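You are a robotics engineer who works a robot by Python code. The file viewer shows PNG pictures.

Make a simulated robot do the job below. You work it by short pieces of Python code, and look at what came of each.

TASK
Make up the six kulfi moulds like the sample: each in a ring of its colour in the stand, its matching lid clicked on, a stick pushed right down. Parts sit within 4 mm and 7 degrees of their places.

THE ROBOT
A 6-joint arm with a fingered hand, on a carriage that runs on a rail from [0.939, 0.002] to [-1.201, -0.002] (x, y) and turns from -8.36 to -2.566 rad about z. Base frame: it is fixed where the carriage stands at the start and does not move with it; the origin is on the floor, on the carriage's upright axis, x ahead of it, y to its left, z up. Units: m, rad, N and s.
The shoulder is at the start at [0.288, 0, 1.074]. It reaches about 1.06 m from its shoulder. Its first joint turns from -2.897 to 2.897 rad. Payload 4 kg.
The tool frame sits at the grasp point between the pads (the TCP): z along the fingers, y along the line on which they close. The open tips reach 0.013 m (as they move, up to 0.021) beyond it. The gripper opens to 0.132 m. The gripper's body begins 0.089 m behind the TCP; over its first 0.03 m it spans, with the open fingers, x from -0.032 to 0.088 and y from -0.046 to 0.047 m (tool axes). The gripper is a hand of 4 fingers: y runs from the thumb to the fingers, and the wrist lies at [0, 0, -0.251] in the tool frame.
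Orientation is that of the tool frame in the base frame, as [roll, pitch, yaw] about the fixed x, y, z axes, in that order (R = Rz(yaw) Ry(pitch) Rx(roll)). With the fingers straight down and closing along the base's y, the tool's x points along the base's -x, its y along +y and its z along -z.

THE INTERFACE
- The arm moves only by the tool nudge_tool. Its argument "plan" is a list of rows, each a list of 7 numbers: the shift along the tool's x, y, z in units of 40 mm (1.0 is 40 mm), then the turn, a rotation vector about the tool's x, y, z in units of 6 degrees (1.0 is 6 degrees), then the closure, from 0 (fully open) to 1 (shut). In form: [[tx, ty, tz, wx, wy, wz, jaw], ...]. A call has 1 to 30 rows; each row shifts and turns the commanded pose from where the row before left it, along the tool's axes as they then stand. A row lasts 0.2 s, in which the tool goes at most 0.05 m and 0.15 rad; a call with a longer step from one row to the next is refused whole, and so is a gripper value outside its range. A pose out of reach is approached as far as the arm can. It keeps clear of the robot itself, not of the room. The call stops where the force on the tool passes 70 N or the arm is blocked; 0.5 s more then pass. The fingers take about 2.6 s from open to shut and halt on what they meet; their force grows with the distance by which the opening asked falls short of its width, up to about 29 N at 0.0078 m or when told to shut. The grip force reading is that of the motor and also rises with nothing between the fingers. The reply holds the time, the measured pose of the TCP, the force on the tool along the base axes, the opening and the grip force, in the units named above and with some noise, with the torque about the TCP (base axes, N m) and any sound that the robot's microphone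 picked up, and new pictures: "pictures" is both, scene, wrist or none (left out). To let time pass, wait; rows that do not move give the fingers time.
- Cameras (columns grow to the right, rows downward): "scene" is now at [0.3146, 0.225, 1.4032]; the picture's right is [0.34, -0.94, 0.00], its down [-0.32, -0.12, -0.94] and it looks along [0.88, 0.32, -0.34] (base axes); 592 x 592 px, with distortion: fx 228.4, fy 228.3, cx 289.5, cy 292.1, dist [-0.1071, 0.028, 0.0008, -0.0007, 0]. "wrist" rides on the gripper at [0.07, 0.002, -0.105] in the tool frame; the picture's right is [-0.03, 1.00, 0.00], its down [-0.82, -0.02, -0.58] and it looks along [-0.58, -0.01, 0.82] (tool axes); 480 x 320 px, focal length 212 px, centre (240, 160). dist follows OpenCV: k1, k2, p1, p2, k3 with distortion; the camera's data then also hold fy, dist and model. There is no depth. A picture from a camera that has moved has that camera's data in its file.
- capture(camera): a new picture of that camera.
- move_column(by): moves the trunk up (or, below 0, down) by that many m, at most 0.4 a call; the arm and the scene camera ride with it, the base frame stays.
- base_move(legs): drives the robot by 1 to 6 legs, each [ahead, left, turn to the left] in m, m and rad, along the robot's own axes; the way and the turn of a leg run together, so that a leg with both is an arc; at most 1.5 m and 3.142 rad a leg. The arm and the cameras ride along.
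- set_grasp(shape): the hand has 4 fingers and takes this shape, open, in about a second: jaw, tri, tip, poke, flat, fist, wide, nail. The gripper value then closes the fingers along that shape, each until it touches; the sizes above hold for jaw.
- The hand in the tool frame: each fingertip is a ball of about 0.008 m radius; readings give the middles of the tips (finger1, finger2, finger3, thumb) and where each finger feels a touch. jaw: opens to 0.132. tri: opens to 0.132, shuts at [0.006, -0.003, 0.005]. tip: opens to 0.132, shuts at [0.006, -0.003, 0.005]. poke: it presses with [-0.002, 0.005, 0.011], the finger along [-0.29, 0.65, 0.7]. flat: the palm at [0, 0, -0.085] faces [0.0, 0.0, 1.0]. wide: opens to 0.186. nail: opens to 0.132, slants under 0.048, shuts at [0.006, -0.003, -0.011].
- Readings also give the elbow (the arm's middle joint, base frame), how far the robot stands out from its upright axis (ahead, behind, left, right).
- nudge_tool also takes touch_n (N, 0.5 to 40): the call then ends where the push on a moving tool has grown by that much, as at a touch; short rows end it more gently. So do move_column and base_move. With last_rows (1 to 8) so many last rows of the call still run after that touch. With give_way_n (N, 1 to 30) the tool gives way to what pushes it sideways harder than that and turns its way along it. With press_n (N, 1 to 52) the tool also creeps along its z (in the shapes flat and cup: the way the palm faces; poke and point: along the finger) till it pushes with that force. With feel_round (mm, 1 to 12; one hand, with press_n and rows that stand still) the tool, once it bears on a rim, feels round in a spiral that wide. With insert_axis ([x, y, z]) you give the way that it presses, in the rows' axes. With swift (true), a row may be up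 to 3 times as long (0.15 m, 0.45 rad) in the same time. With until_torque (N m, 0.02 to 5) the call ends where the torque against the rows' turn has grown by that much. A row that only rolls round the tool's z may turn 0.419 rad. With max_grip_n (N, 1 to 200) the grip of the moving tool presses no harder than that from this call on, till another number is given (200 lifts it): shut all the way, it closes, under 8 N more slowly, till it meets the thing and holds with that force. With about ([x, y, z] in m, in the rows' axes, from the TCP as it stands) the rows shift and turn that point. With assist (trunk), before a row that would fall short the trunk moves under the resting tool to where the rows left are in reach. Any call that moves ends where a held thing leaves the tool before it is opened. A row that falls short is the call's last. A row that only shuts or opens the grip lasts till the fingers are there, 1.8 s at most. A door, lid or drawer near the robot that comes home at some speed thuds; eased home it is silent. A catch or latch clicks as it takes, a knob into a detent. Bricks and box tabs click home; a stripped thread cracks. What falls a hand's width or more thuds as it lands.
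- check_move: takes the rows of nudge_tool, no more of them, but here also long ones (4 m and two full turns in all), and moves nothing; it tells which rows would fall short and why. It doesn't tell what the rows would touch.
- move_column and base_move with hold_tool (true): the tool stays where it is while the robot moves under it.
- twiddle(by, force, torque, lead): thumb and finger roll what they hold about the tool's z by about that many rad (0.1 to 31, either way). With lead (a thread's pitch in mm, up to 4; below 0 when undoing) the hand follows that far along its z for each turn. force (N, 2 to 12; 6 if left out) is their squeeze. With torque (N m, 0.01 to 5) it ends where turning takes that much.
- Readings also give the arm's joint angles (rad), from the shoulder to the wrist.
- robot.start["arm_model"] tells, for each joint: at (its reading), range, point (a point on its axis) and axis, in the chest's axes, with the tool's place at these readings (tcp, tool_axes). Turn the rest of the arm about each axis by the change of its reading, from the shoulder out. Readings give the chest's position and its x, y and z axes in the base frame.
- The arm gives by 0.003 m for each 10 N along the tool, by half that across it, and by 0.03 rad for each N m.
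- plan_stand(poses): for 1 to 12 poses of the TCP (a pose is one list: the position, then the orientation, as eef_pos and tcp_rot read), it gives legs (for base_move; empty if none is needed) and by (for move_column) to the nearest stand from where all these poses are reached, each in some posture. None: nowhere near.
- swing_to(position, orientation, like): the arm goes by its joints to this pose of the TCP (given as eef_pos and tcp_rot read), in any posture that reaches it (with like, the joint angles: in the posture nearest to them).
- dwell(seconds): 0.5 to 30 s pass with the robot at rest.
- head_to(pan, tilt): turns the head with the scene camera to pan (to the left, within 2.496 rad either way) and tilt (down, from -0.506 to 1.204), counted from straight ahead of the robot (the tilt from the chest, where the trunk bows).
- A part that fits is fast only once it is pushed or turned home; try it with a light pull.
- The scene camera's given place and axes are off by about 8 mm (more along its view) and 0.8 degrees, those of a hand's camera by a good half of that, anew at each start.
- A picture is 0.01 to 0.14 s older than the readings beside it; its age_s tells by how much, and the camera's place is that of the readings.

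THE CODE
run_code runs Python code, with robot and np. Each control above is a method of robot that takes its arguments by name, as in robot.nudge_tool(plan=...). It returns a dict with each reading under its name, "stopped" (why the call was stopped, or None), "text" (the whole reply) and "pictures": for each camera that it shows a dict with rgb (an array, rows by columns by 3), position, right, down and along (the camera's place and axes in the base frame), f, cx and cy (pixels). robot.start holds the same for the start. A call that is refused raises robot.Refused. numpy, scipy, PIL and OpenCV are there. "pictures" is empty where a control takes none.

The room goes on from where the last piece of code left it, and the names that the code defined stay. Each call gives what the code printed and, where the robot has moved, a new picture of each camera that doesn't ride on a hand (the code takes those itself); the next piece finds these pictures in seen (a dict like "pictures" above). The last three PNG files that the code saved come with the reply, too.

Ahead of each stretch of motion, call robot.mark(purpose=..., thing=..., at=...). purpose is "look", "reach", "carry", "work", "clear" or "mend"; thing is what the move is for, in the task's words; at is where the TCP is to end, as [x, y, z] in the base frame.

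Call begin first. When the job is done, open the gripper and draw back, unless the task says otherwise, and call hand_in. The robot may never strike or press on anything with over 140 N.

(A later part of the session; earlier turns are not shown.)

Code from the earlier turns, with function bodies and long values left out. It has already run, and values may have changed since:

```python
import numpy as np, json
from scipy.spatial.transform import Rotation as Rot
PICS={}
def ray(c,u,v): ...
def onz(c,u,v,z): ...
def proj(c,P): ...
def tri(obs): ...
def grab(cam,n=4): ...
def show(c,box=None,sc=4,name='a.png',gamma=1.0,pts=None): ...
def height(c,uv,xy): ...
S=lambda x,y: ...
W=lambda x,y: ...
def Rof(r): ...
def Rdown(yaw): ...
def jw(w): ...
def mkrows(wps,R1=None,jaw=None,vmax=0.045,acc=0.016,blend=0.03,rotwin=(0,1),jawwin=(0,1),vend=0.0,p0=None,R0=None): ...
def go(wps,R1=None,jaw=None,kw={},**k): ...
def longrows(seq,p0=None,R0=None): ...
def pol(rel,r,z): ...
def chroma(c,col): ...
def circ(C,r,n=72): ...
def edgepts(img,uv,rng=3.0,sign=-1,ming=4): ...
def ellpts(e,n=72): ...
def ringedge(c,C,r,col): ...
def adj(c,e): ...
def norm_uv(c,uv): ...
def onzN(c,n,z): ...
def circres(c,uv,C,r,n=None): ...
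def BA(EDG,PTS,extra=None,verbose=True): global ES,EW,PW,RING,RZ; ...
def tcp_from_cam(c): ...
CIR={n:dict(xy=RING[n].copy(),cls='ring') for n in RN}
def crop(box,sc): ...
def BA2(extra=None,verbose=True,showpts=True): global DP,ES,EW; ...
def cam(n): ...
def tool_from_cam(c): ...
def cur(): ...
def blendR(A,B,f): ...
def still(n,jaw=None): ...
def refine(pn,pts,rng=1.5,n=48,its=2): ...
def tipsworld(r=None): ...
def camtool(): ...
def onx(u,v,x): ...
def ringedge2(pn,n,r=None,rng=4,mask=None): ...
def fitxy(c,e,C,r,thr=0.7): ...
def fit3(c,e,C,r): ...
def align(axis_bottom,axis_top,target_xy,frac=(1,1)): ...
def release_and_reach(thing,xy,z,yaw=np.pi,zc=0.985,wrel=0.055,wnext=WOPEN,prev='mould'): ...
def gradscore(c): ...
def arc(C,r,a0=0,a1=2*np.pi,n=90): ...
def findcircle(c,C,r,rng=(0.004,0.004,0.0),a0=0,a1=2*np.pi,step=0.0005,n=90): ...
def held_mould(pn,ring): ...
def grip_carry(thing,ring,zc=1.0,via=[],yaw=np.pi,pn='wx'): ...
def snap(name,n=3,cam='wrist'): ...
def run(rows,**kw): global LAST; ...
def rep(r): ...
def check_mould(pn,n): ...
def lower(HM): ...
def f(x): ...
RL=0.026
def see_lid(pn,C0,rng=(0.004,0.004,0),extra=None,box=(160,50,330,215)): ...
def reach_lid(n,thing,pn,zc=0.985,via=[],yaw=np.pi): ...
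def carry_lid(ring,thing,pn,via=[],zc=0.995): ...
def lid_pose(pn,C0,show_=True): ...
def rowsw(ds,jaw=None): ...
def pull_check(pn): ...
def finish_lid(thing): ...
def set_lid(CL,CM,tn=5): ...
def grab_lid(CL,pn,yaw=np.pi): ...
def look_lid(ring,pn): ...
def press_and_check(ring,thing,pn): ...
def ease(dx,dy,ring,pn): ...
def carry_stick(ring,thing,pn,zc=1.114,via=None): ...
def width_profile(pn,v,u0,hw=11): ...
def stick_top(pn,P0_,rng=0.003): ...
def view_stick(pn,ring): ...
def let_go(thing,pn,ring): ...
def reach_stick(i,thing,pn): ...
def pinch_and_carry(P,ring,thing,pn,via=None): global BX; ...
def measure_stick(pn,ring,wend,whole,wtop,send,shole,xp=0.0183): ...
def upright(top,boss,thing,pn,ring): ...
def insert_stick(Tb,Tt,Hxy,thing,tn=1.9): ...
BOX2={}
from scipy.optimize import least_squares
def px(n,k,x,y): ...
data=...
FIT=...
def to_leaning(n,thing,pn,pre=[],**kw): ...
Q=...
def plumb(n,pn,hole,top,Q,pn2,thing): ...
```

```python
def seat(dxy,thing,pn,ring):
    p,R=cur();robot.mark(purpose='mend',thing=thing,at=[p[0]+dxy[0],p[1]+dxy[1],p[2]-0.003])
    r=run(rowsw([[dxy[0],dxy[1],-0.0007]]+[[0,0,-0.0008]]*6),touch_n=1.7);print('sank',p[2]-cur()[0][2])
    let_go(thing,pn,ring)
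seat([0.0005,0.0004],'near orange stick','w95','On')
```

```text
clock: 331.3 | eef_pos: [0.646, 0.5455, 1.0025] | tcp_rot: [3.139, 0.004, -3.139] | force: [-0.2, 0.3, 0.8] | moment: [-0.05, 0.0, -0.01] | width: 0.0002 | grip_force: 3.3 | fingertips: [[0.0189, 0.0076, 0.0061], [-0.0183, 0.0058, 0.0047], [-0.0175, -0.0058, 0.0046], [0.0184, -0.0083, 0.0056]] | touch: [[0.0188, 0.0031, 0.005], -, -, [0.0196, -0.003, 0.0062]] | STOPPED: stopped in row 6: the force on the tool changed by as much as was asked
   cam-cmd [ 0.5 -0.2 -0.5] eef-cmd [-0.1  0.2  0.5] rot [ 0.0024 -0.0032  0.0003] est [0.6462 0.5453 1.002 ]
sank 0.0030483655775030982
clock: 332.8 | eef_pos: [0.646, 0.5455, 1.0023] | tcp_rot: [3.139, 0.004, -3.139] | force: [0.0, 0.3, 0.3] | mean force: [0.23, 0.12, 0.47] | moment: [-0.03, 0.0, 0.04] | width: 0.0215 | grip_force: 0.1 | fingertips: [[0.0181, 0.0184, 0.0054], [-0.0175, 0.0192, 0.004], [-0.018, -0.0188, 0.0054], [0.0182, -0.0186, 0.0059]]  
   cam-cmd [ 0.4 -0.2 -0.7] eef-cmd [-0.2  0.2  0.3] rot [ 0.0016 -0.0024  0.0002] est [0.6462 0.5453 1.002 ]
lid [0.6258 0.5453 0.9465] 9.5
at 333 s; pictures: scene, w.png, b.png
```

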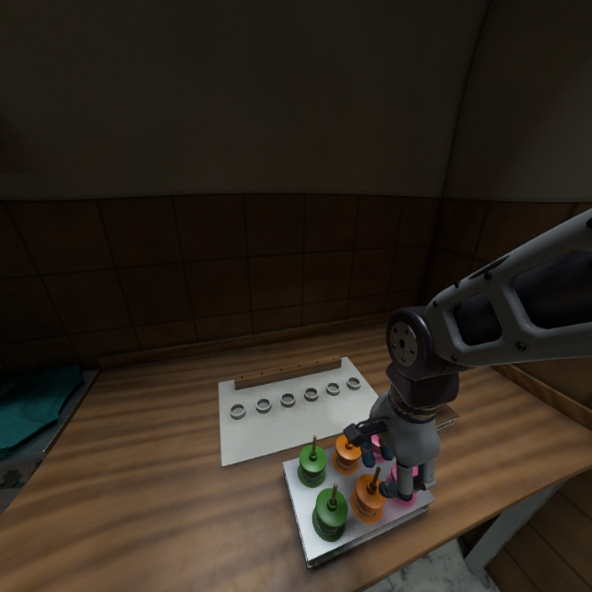

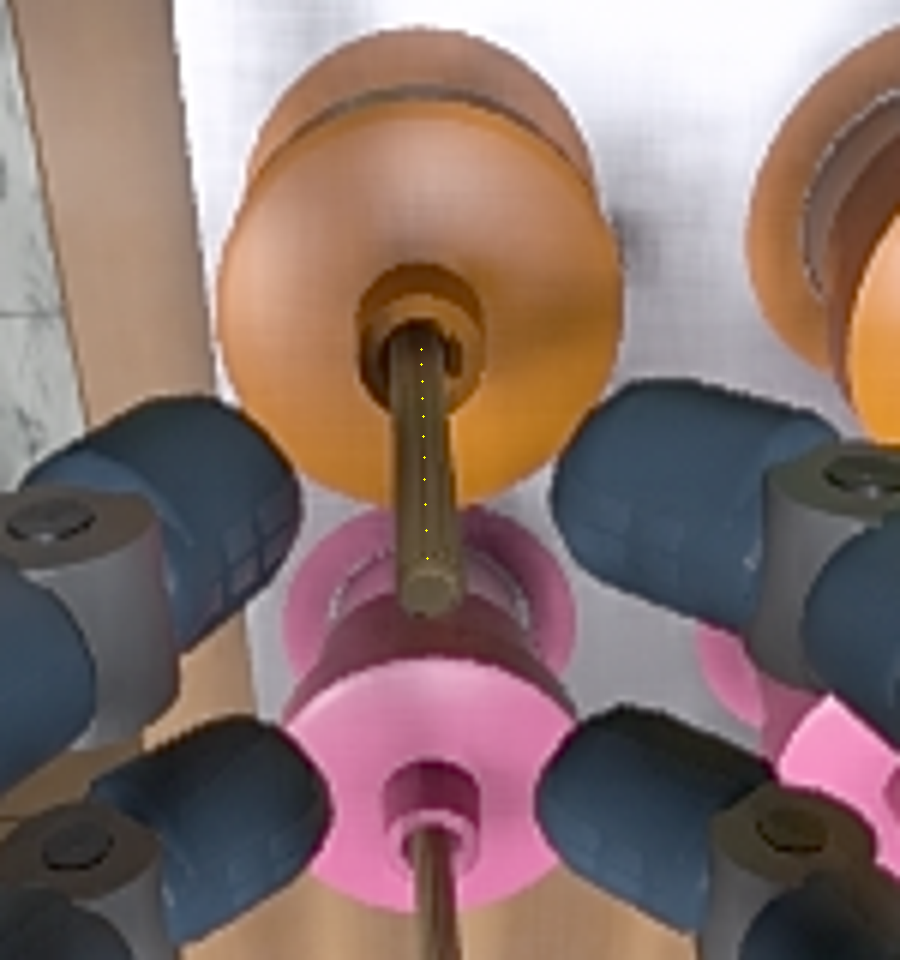

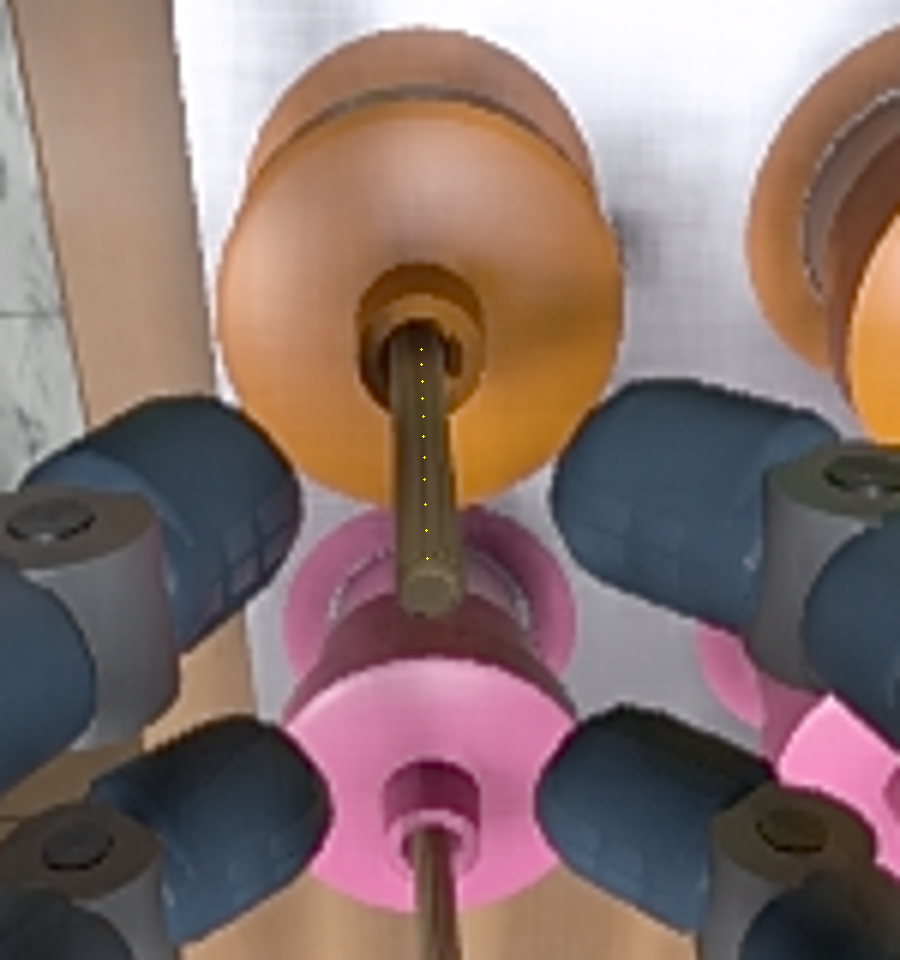

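```python
p,R=cur()
Q=to_leaning('Pn','near pink stick, to set it plumb','w96',pre=[[p[0],p[1],1.048]],vmax=0.022,acc=0.009,blend=0.016,rotwin=(0.25,0.75))
```

```text
every row is in reach 10
clock: 335.1 | eef_pos: [0.7167, 0.5453, 1.0046] | tcp_rot: [-3.123, 0.056, -3.138] | force: [-0.4, 0.4, -0.2] | moment: [-0.02, -0.03, 0.01] | width: 0.0215 | grip_force: 0.1 | fingertips: [[0.0181, 0.0184, 0.0054], [-0.0175, 0.0192, 0.004], [-0.018, -0.0188, 0.0054], [0.0182, -0.0186, 0.0059]]  
   cam-cmd [-1.1 -1.9 -0.5] eef-cmd [-0.6 -0.5  0.5] rot [0.0003 0.003  0.0023] est [0.717  0.5453 1.0041]
at 335 s; pictures: scene, w.png
```

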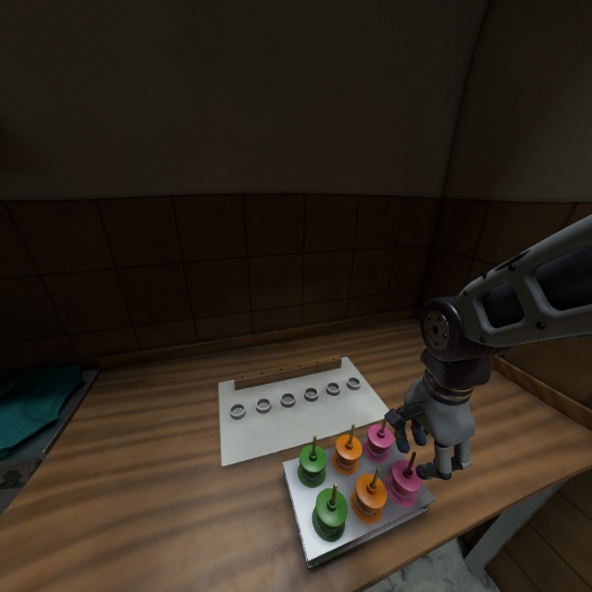

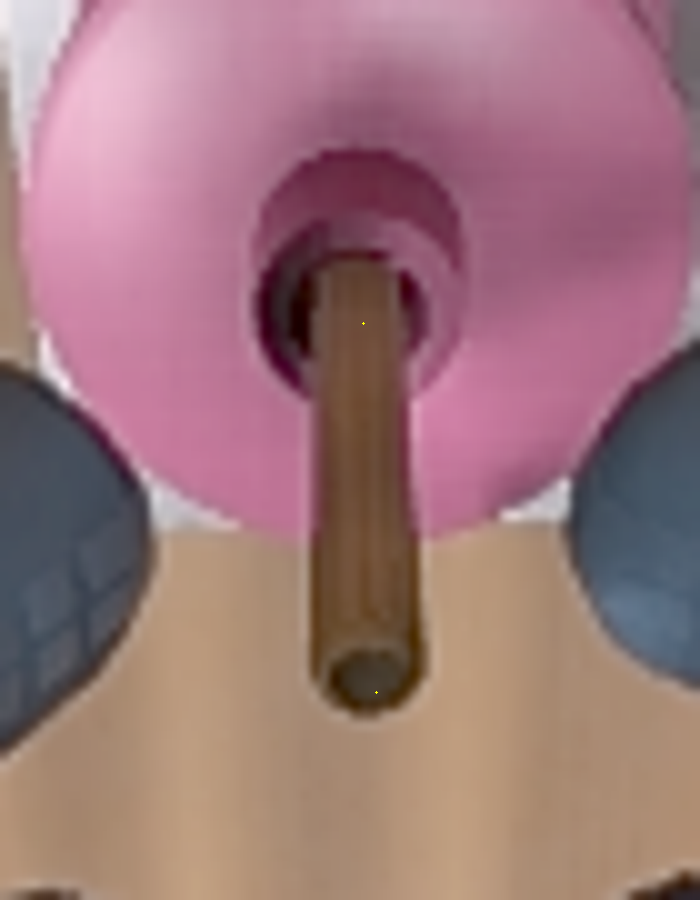

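```python
H=plumb('Pn','w96',(358,315),(369,676),Q,'w97','near pink stick, to set it plumb')
```

```text
H [0.7015 0.5448 0.9598] T-H [-0.0043  0.0011  0.055 ]
clock: 336.4 | eef_pos: [0.7166, 0.5453, 1.0047] | tcp_rot: [-3.123, 0.056, -3.14] | force: [0.3, -0.3, -0.4] | mean force: [0.04, 0.22, 0.16] | moment: [0.03, -0.01, 0.01] | width: 0.0004 | grip_force: 3.2 | fingertips: [[0.0181, 0.0095, 0.0045], [-0.0189, 0.0052, 0.0055], [-0.0181, -0.0071, 0.0047], [0.0185, -0.0085, 0.0051]] | touch: [[0.0178, 0.0043, 0.0055], -, -, [0.0176, -0.0023, 0.0046]]  
   cam-cmd [-0.9 -1.6 -0.4] eef-cmd [-0.4 -0.   0.6] rot [0.0002 0.0021 0.0004] est [0.717  0.5453 1.0041]
pinch by touch [0.0177 0.001  0.005 ] by picture [0.019  0.0004 0.005 ]
clock: 337.4 | eef_pos: [0.72, 0.5441, 1.0056] | tcp_rot: [-3.141, 0.001, -3.14] | force: [-0.7, 0.0, 0.2] | moment: [0.01, 0.02, 0.02] | width: 0.0004 | grip_force: 3.1 | fingertips: [[0.0175, 0.0104, 0.0066], [-0.0189, 0.0052, 0.0055], [-0.0181, -0.0071, 0.0047], [0.0181, -0.0072, 0.0057]] | touch: [[0.0176, 0.0044, 0.0055], -, -, [0.018, -0.0009, 0.0064]]  
   cam-cmd [0.9 0.4 0.3] eef-cmd [0.1 0.  0.1] rot [-0.0018 -0.0016  0.0002] est [0.72   0.5441 1.0056]
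at 337 s; pictures: scene, w.png
```

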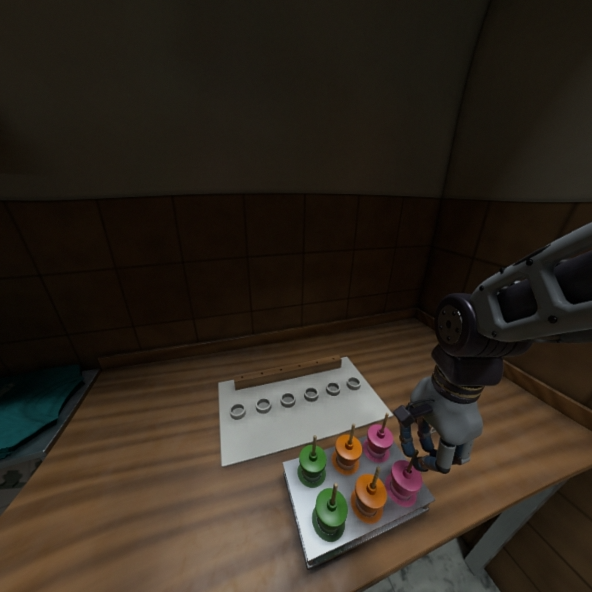

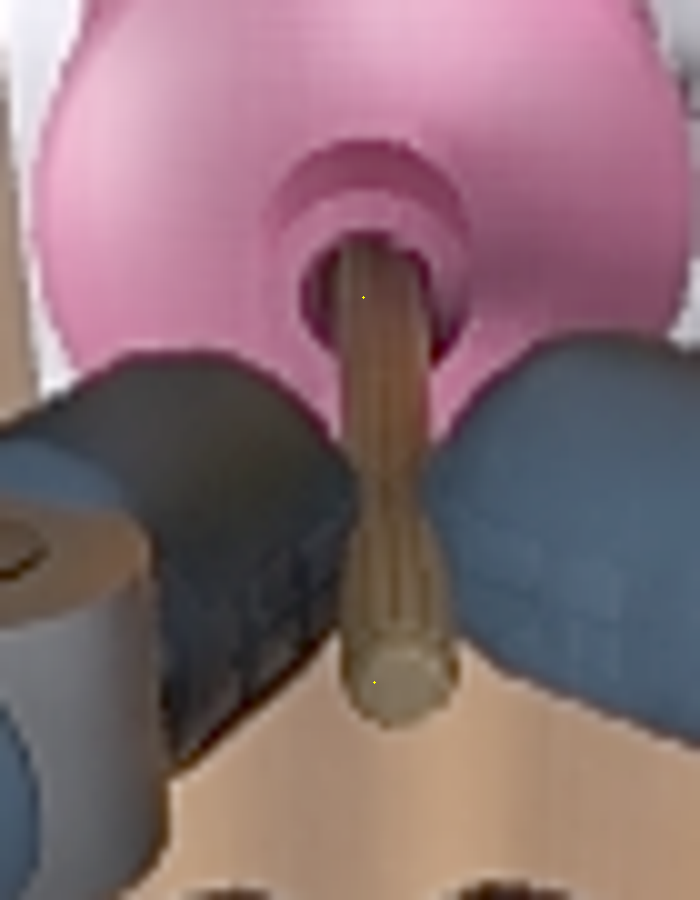

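```python
seat([0.0,-0.001],'near pink stick','w98','Pn')
```

```text
clock: 339.2 | eef_pos: [0.72, 0.5434, 1.0043] | tcp_rot: [-3.141, -0.001, -3.14] | force: [-0.4, -0.5, 0.8] | moment: [-0.01, 0.02, -0.02] | width: 0.0004 | grip_force: 2.5 | fingertips: [[0.0175, 0.0104, 0.0066], [-0.0189, 0.0052, 0.0055], [-0.0181, -0.0071, 0.0047], [0.0181, -0.0072, 0.0057]] | touch: [[0.0173, 0.0053, 0.0057], -, -, [0.0187, -0.0009, 0.0062]] | STOPPED: stopped in row 6: the force on the tool changed by as much as was asked
   cam-cmd [ 0.9 -0.7 -0.4] eef-cmd [-0.   0.3  0.4] rot [-0.0001  0.0001  0.0013] est [0.7202 0.5431 1.0039]
sank 0.0016926875838563227
clock: 340.6 | eef_pos: [0.72, 0.5434, 1.004] | tcp_rot: [-3.141, 0.001, -3.14] | force: [0.0, -0.3, 0.1] | mean force: [0.0, -0.08, 0.22] | moment: [0.02, 0.01, 0.01] | width: 0.0229 | grip_force: 0.1 | fingertips: [[0.0187, 0.0211, 0.0053], [-0.0179, 0.0189, 0.0042], [-0.0179, -0.0194, 0.0054], [0.0175, -0.0197, 0.0043]]  
   cam-cmd [ 0.7 -0.6 -0.7] eef-cmd [-0.2  0.3  0.1] rot [-0.0001 -0.0013  0.0009] est [0.7202 0.543  1.0039]
lid [0.702  0.5449 0.9465] 9.0
at 341 s; pictures: scene, w.png, b.png
```

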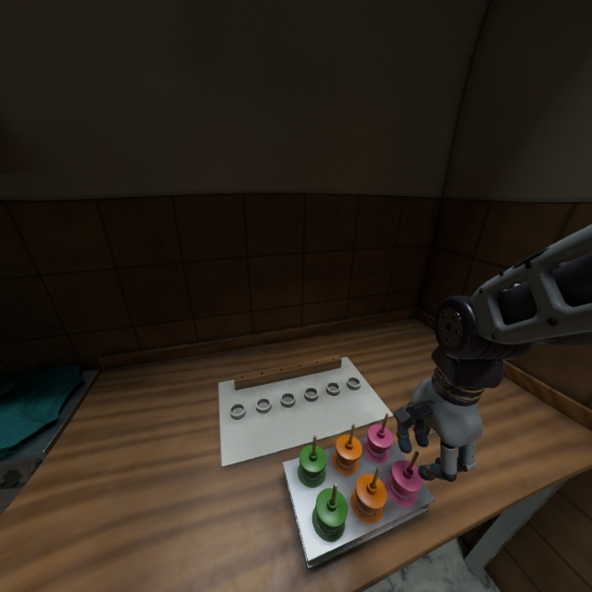

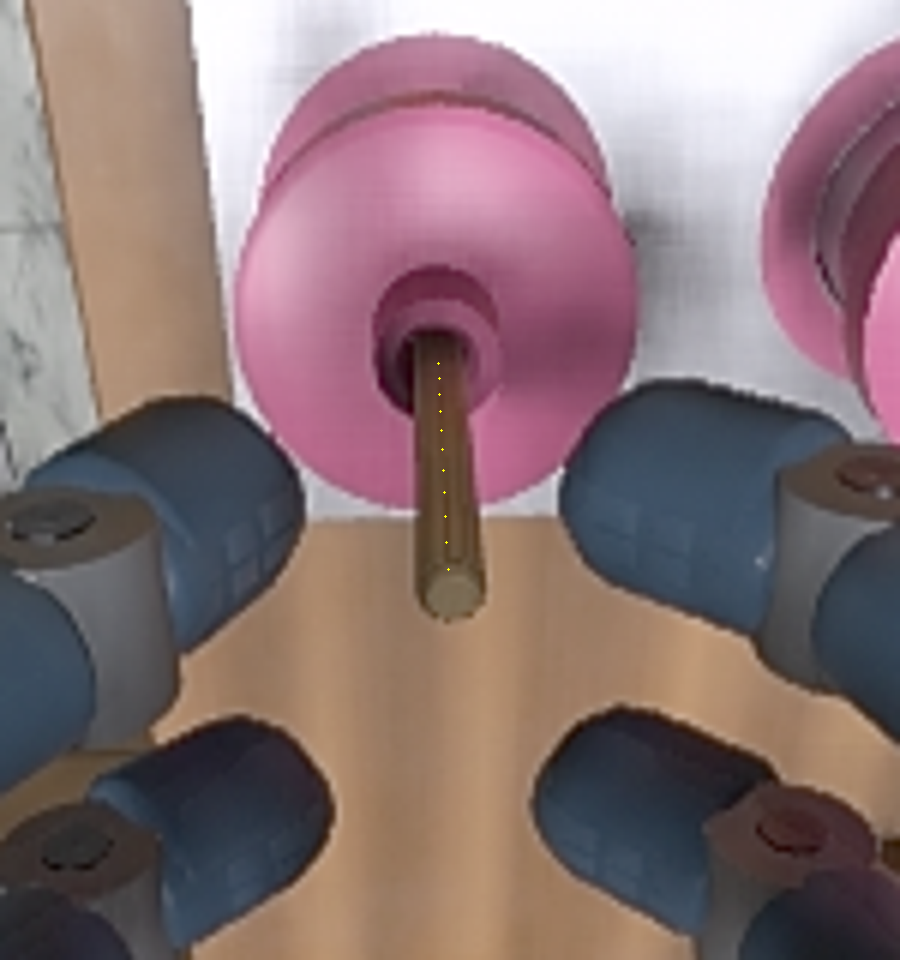

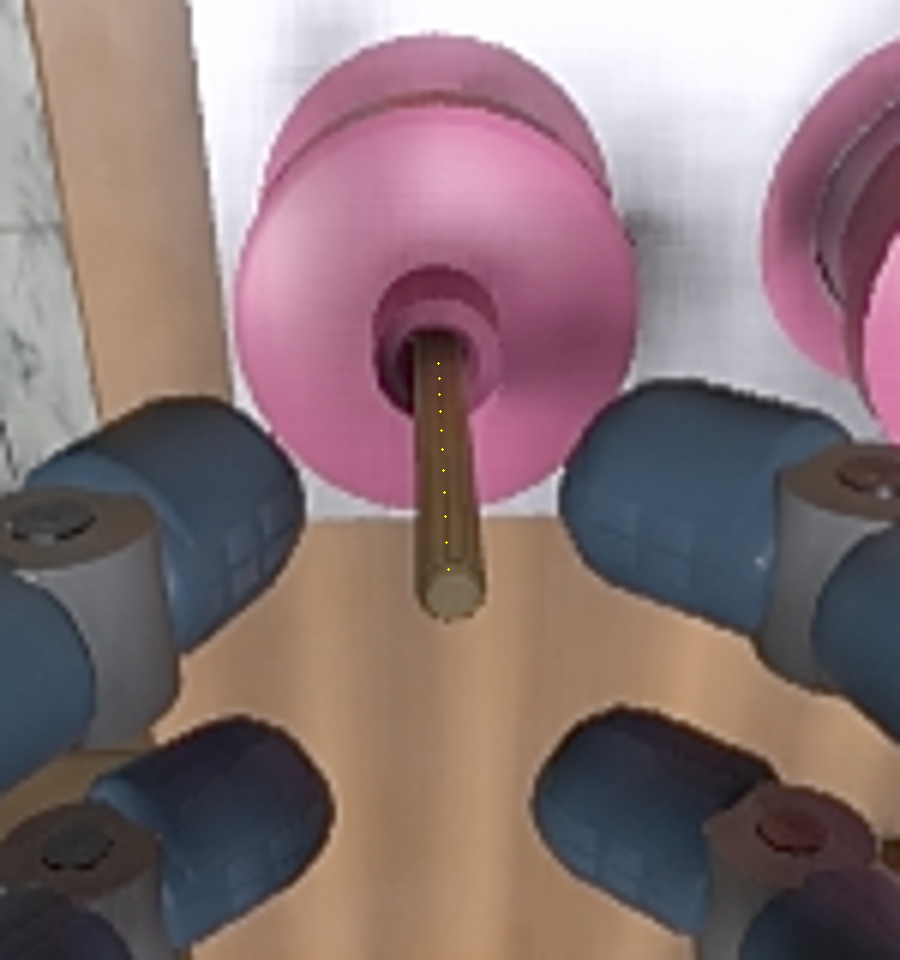

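```python
p,R=cur();end=[0.64,0.575,1.19]
robot.mark(purpose='clear',thing='the finished kulfi moulds',at=end)
rows=mkrows([[p[0],p[1],1.08],end],Rdown(np.pi),0.0,vmax=0.028,acc=0.01,blend=0.035,jawwin=(0.25,0.7))
t=robot.check_move(plan=rows)['text'].split('\n')[0];print(t,len(rows));assert t.startswith('every')
run(rows+still(5,0.0))
snap('w99',6);snap('s99',8,'scene')
pts=[];c=cam('w99');LID={}
for n in CIR:
    C,s_=findcircle(c,[*CIR[n]['xy'],0.9465],RL,(0.004,0.004,0),step=0.001);LID[n]=C
    print(n,'lid-ring mm',np.round((C[:2]-CIR[n]['xy'])*1e3,1),round(s_,1));pts+=list(proj(c,[[C[0],C[1],1.0145]]))
show(PICS['w99'],(175,0,315,160),7,'w.png',0.7,pts);show(PICS['s99'],(275,350,475,575),6,'a.png',0.65)
```

```text
every row is in reach 11
clock: 344.0 | eef_pos: [0.6403, 0.5756, 1.1889] | tcp_rot: [-3.141, 0.001, -3.14] | force: [-0.5, 0.8, 0.5] | mean force: [0.07, 0.22, -0.03] | moment: [0.0, 0.01, 0.0] | width: 0.1318 | grip_force: 0.0 | fingertips: [[0.0172, 0.0741, 0.0057], [-0.0174, 0.0741, 0.0062], [-0.0181, -0.0735, 0.0062], [0.0176, -0.0744, 0.0046]]  
   cam-cmd [ 1.5  0.1 -2.4] eef-cmd [ 0.3  0.6 -1.1] rot [-0.0006  0.      0.0018] est [0.6403 0.5751 1.1894]
Gn lid-ring mm [0.6 2.1] 5.5
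Gf lid-ring mm [ 0.7 -3.1] 4.8
On lid-ring mm [-2.4  1. ] 10.7
Of lid-ring mm [-1.2 -1.7] 10.3
Pn lid-ring mm [-2.4 -0.5] 10.0
Pf lid-ring mm [-2.4 -0.1] 9.8
mP1 lid-ring mm [4. 4.] 0.0
mG1 lid-ring mm [ 4.6 -3.9] 0.8
mO2 lid-ring mm [  0.6 -11.5] 3.3
mP2 lid-ring mm [-1.   2.1] 2.8
mG2 lid-ring mm [ 3.9 -3.8] 3.3
mO1 lid-ring mm [4. 4.] 0.0
at 344 s; pictures: scene, w.png, a.png
```

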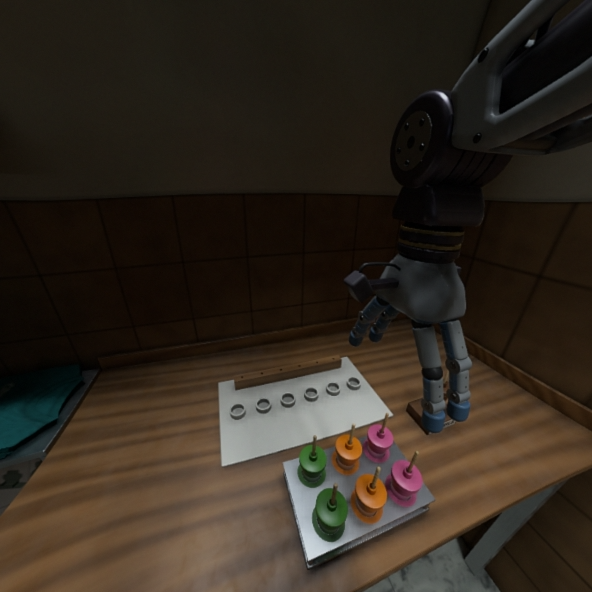

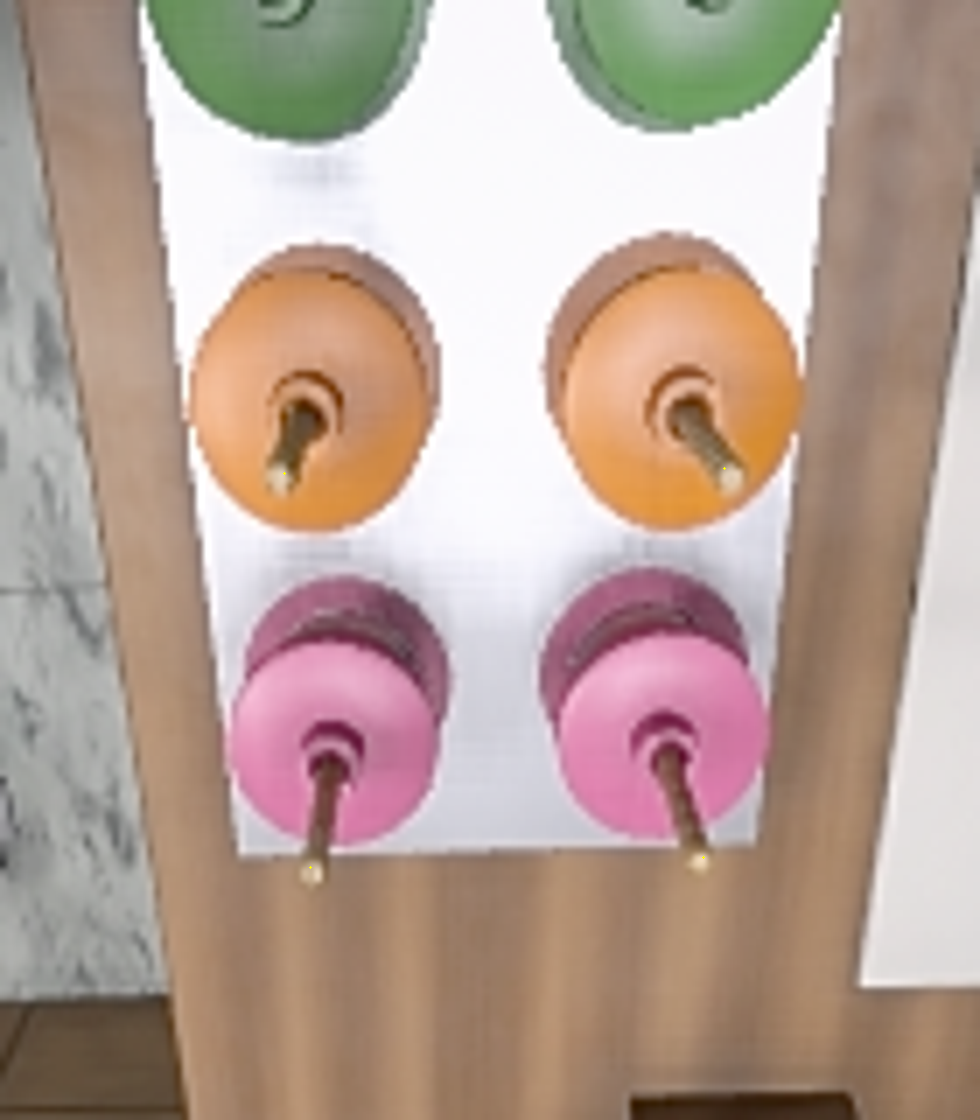

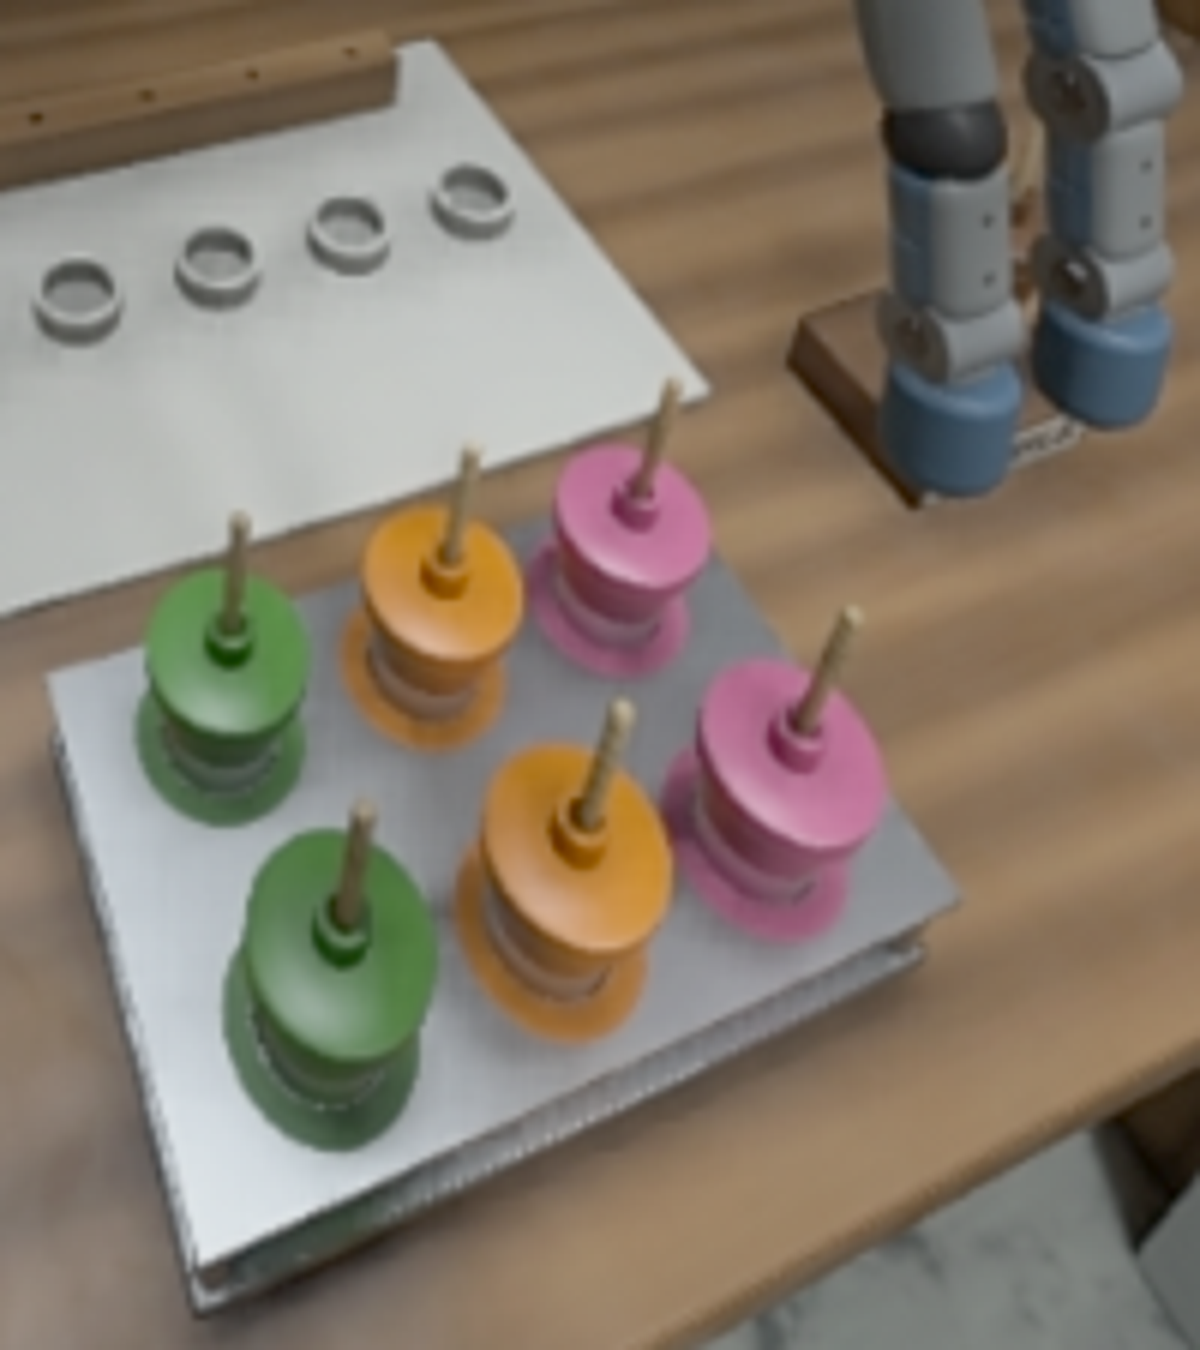

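Request:
hand_in()

```text
Handed in.
```

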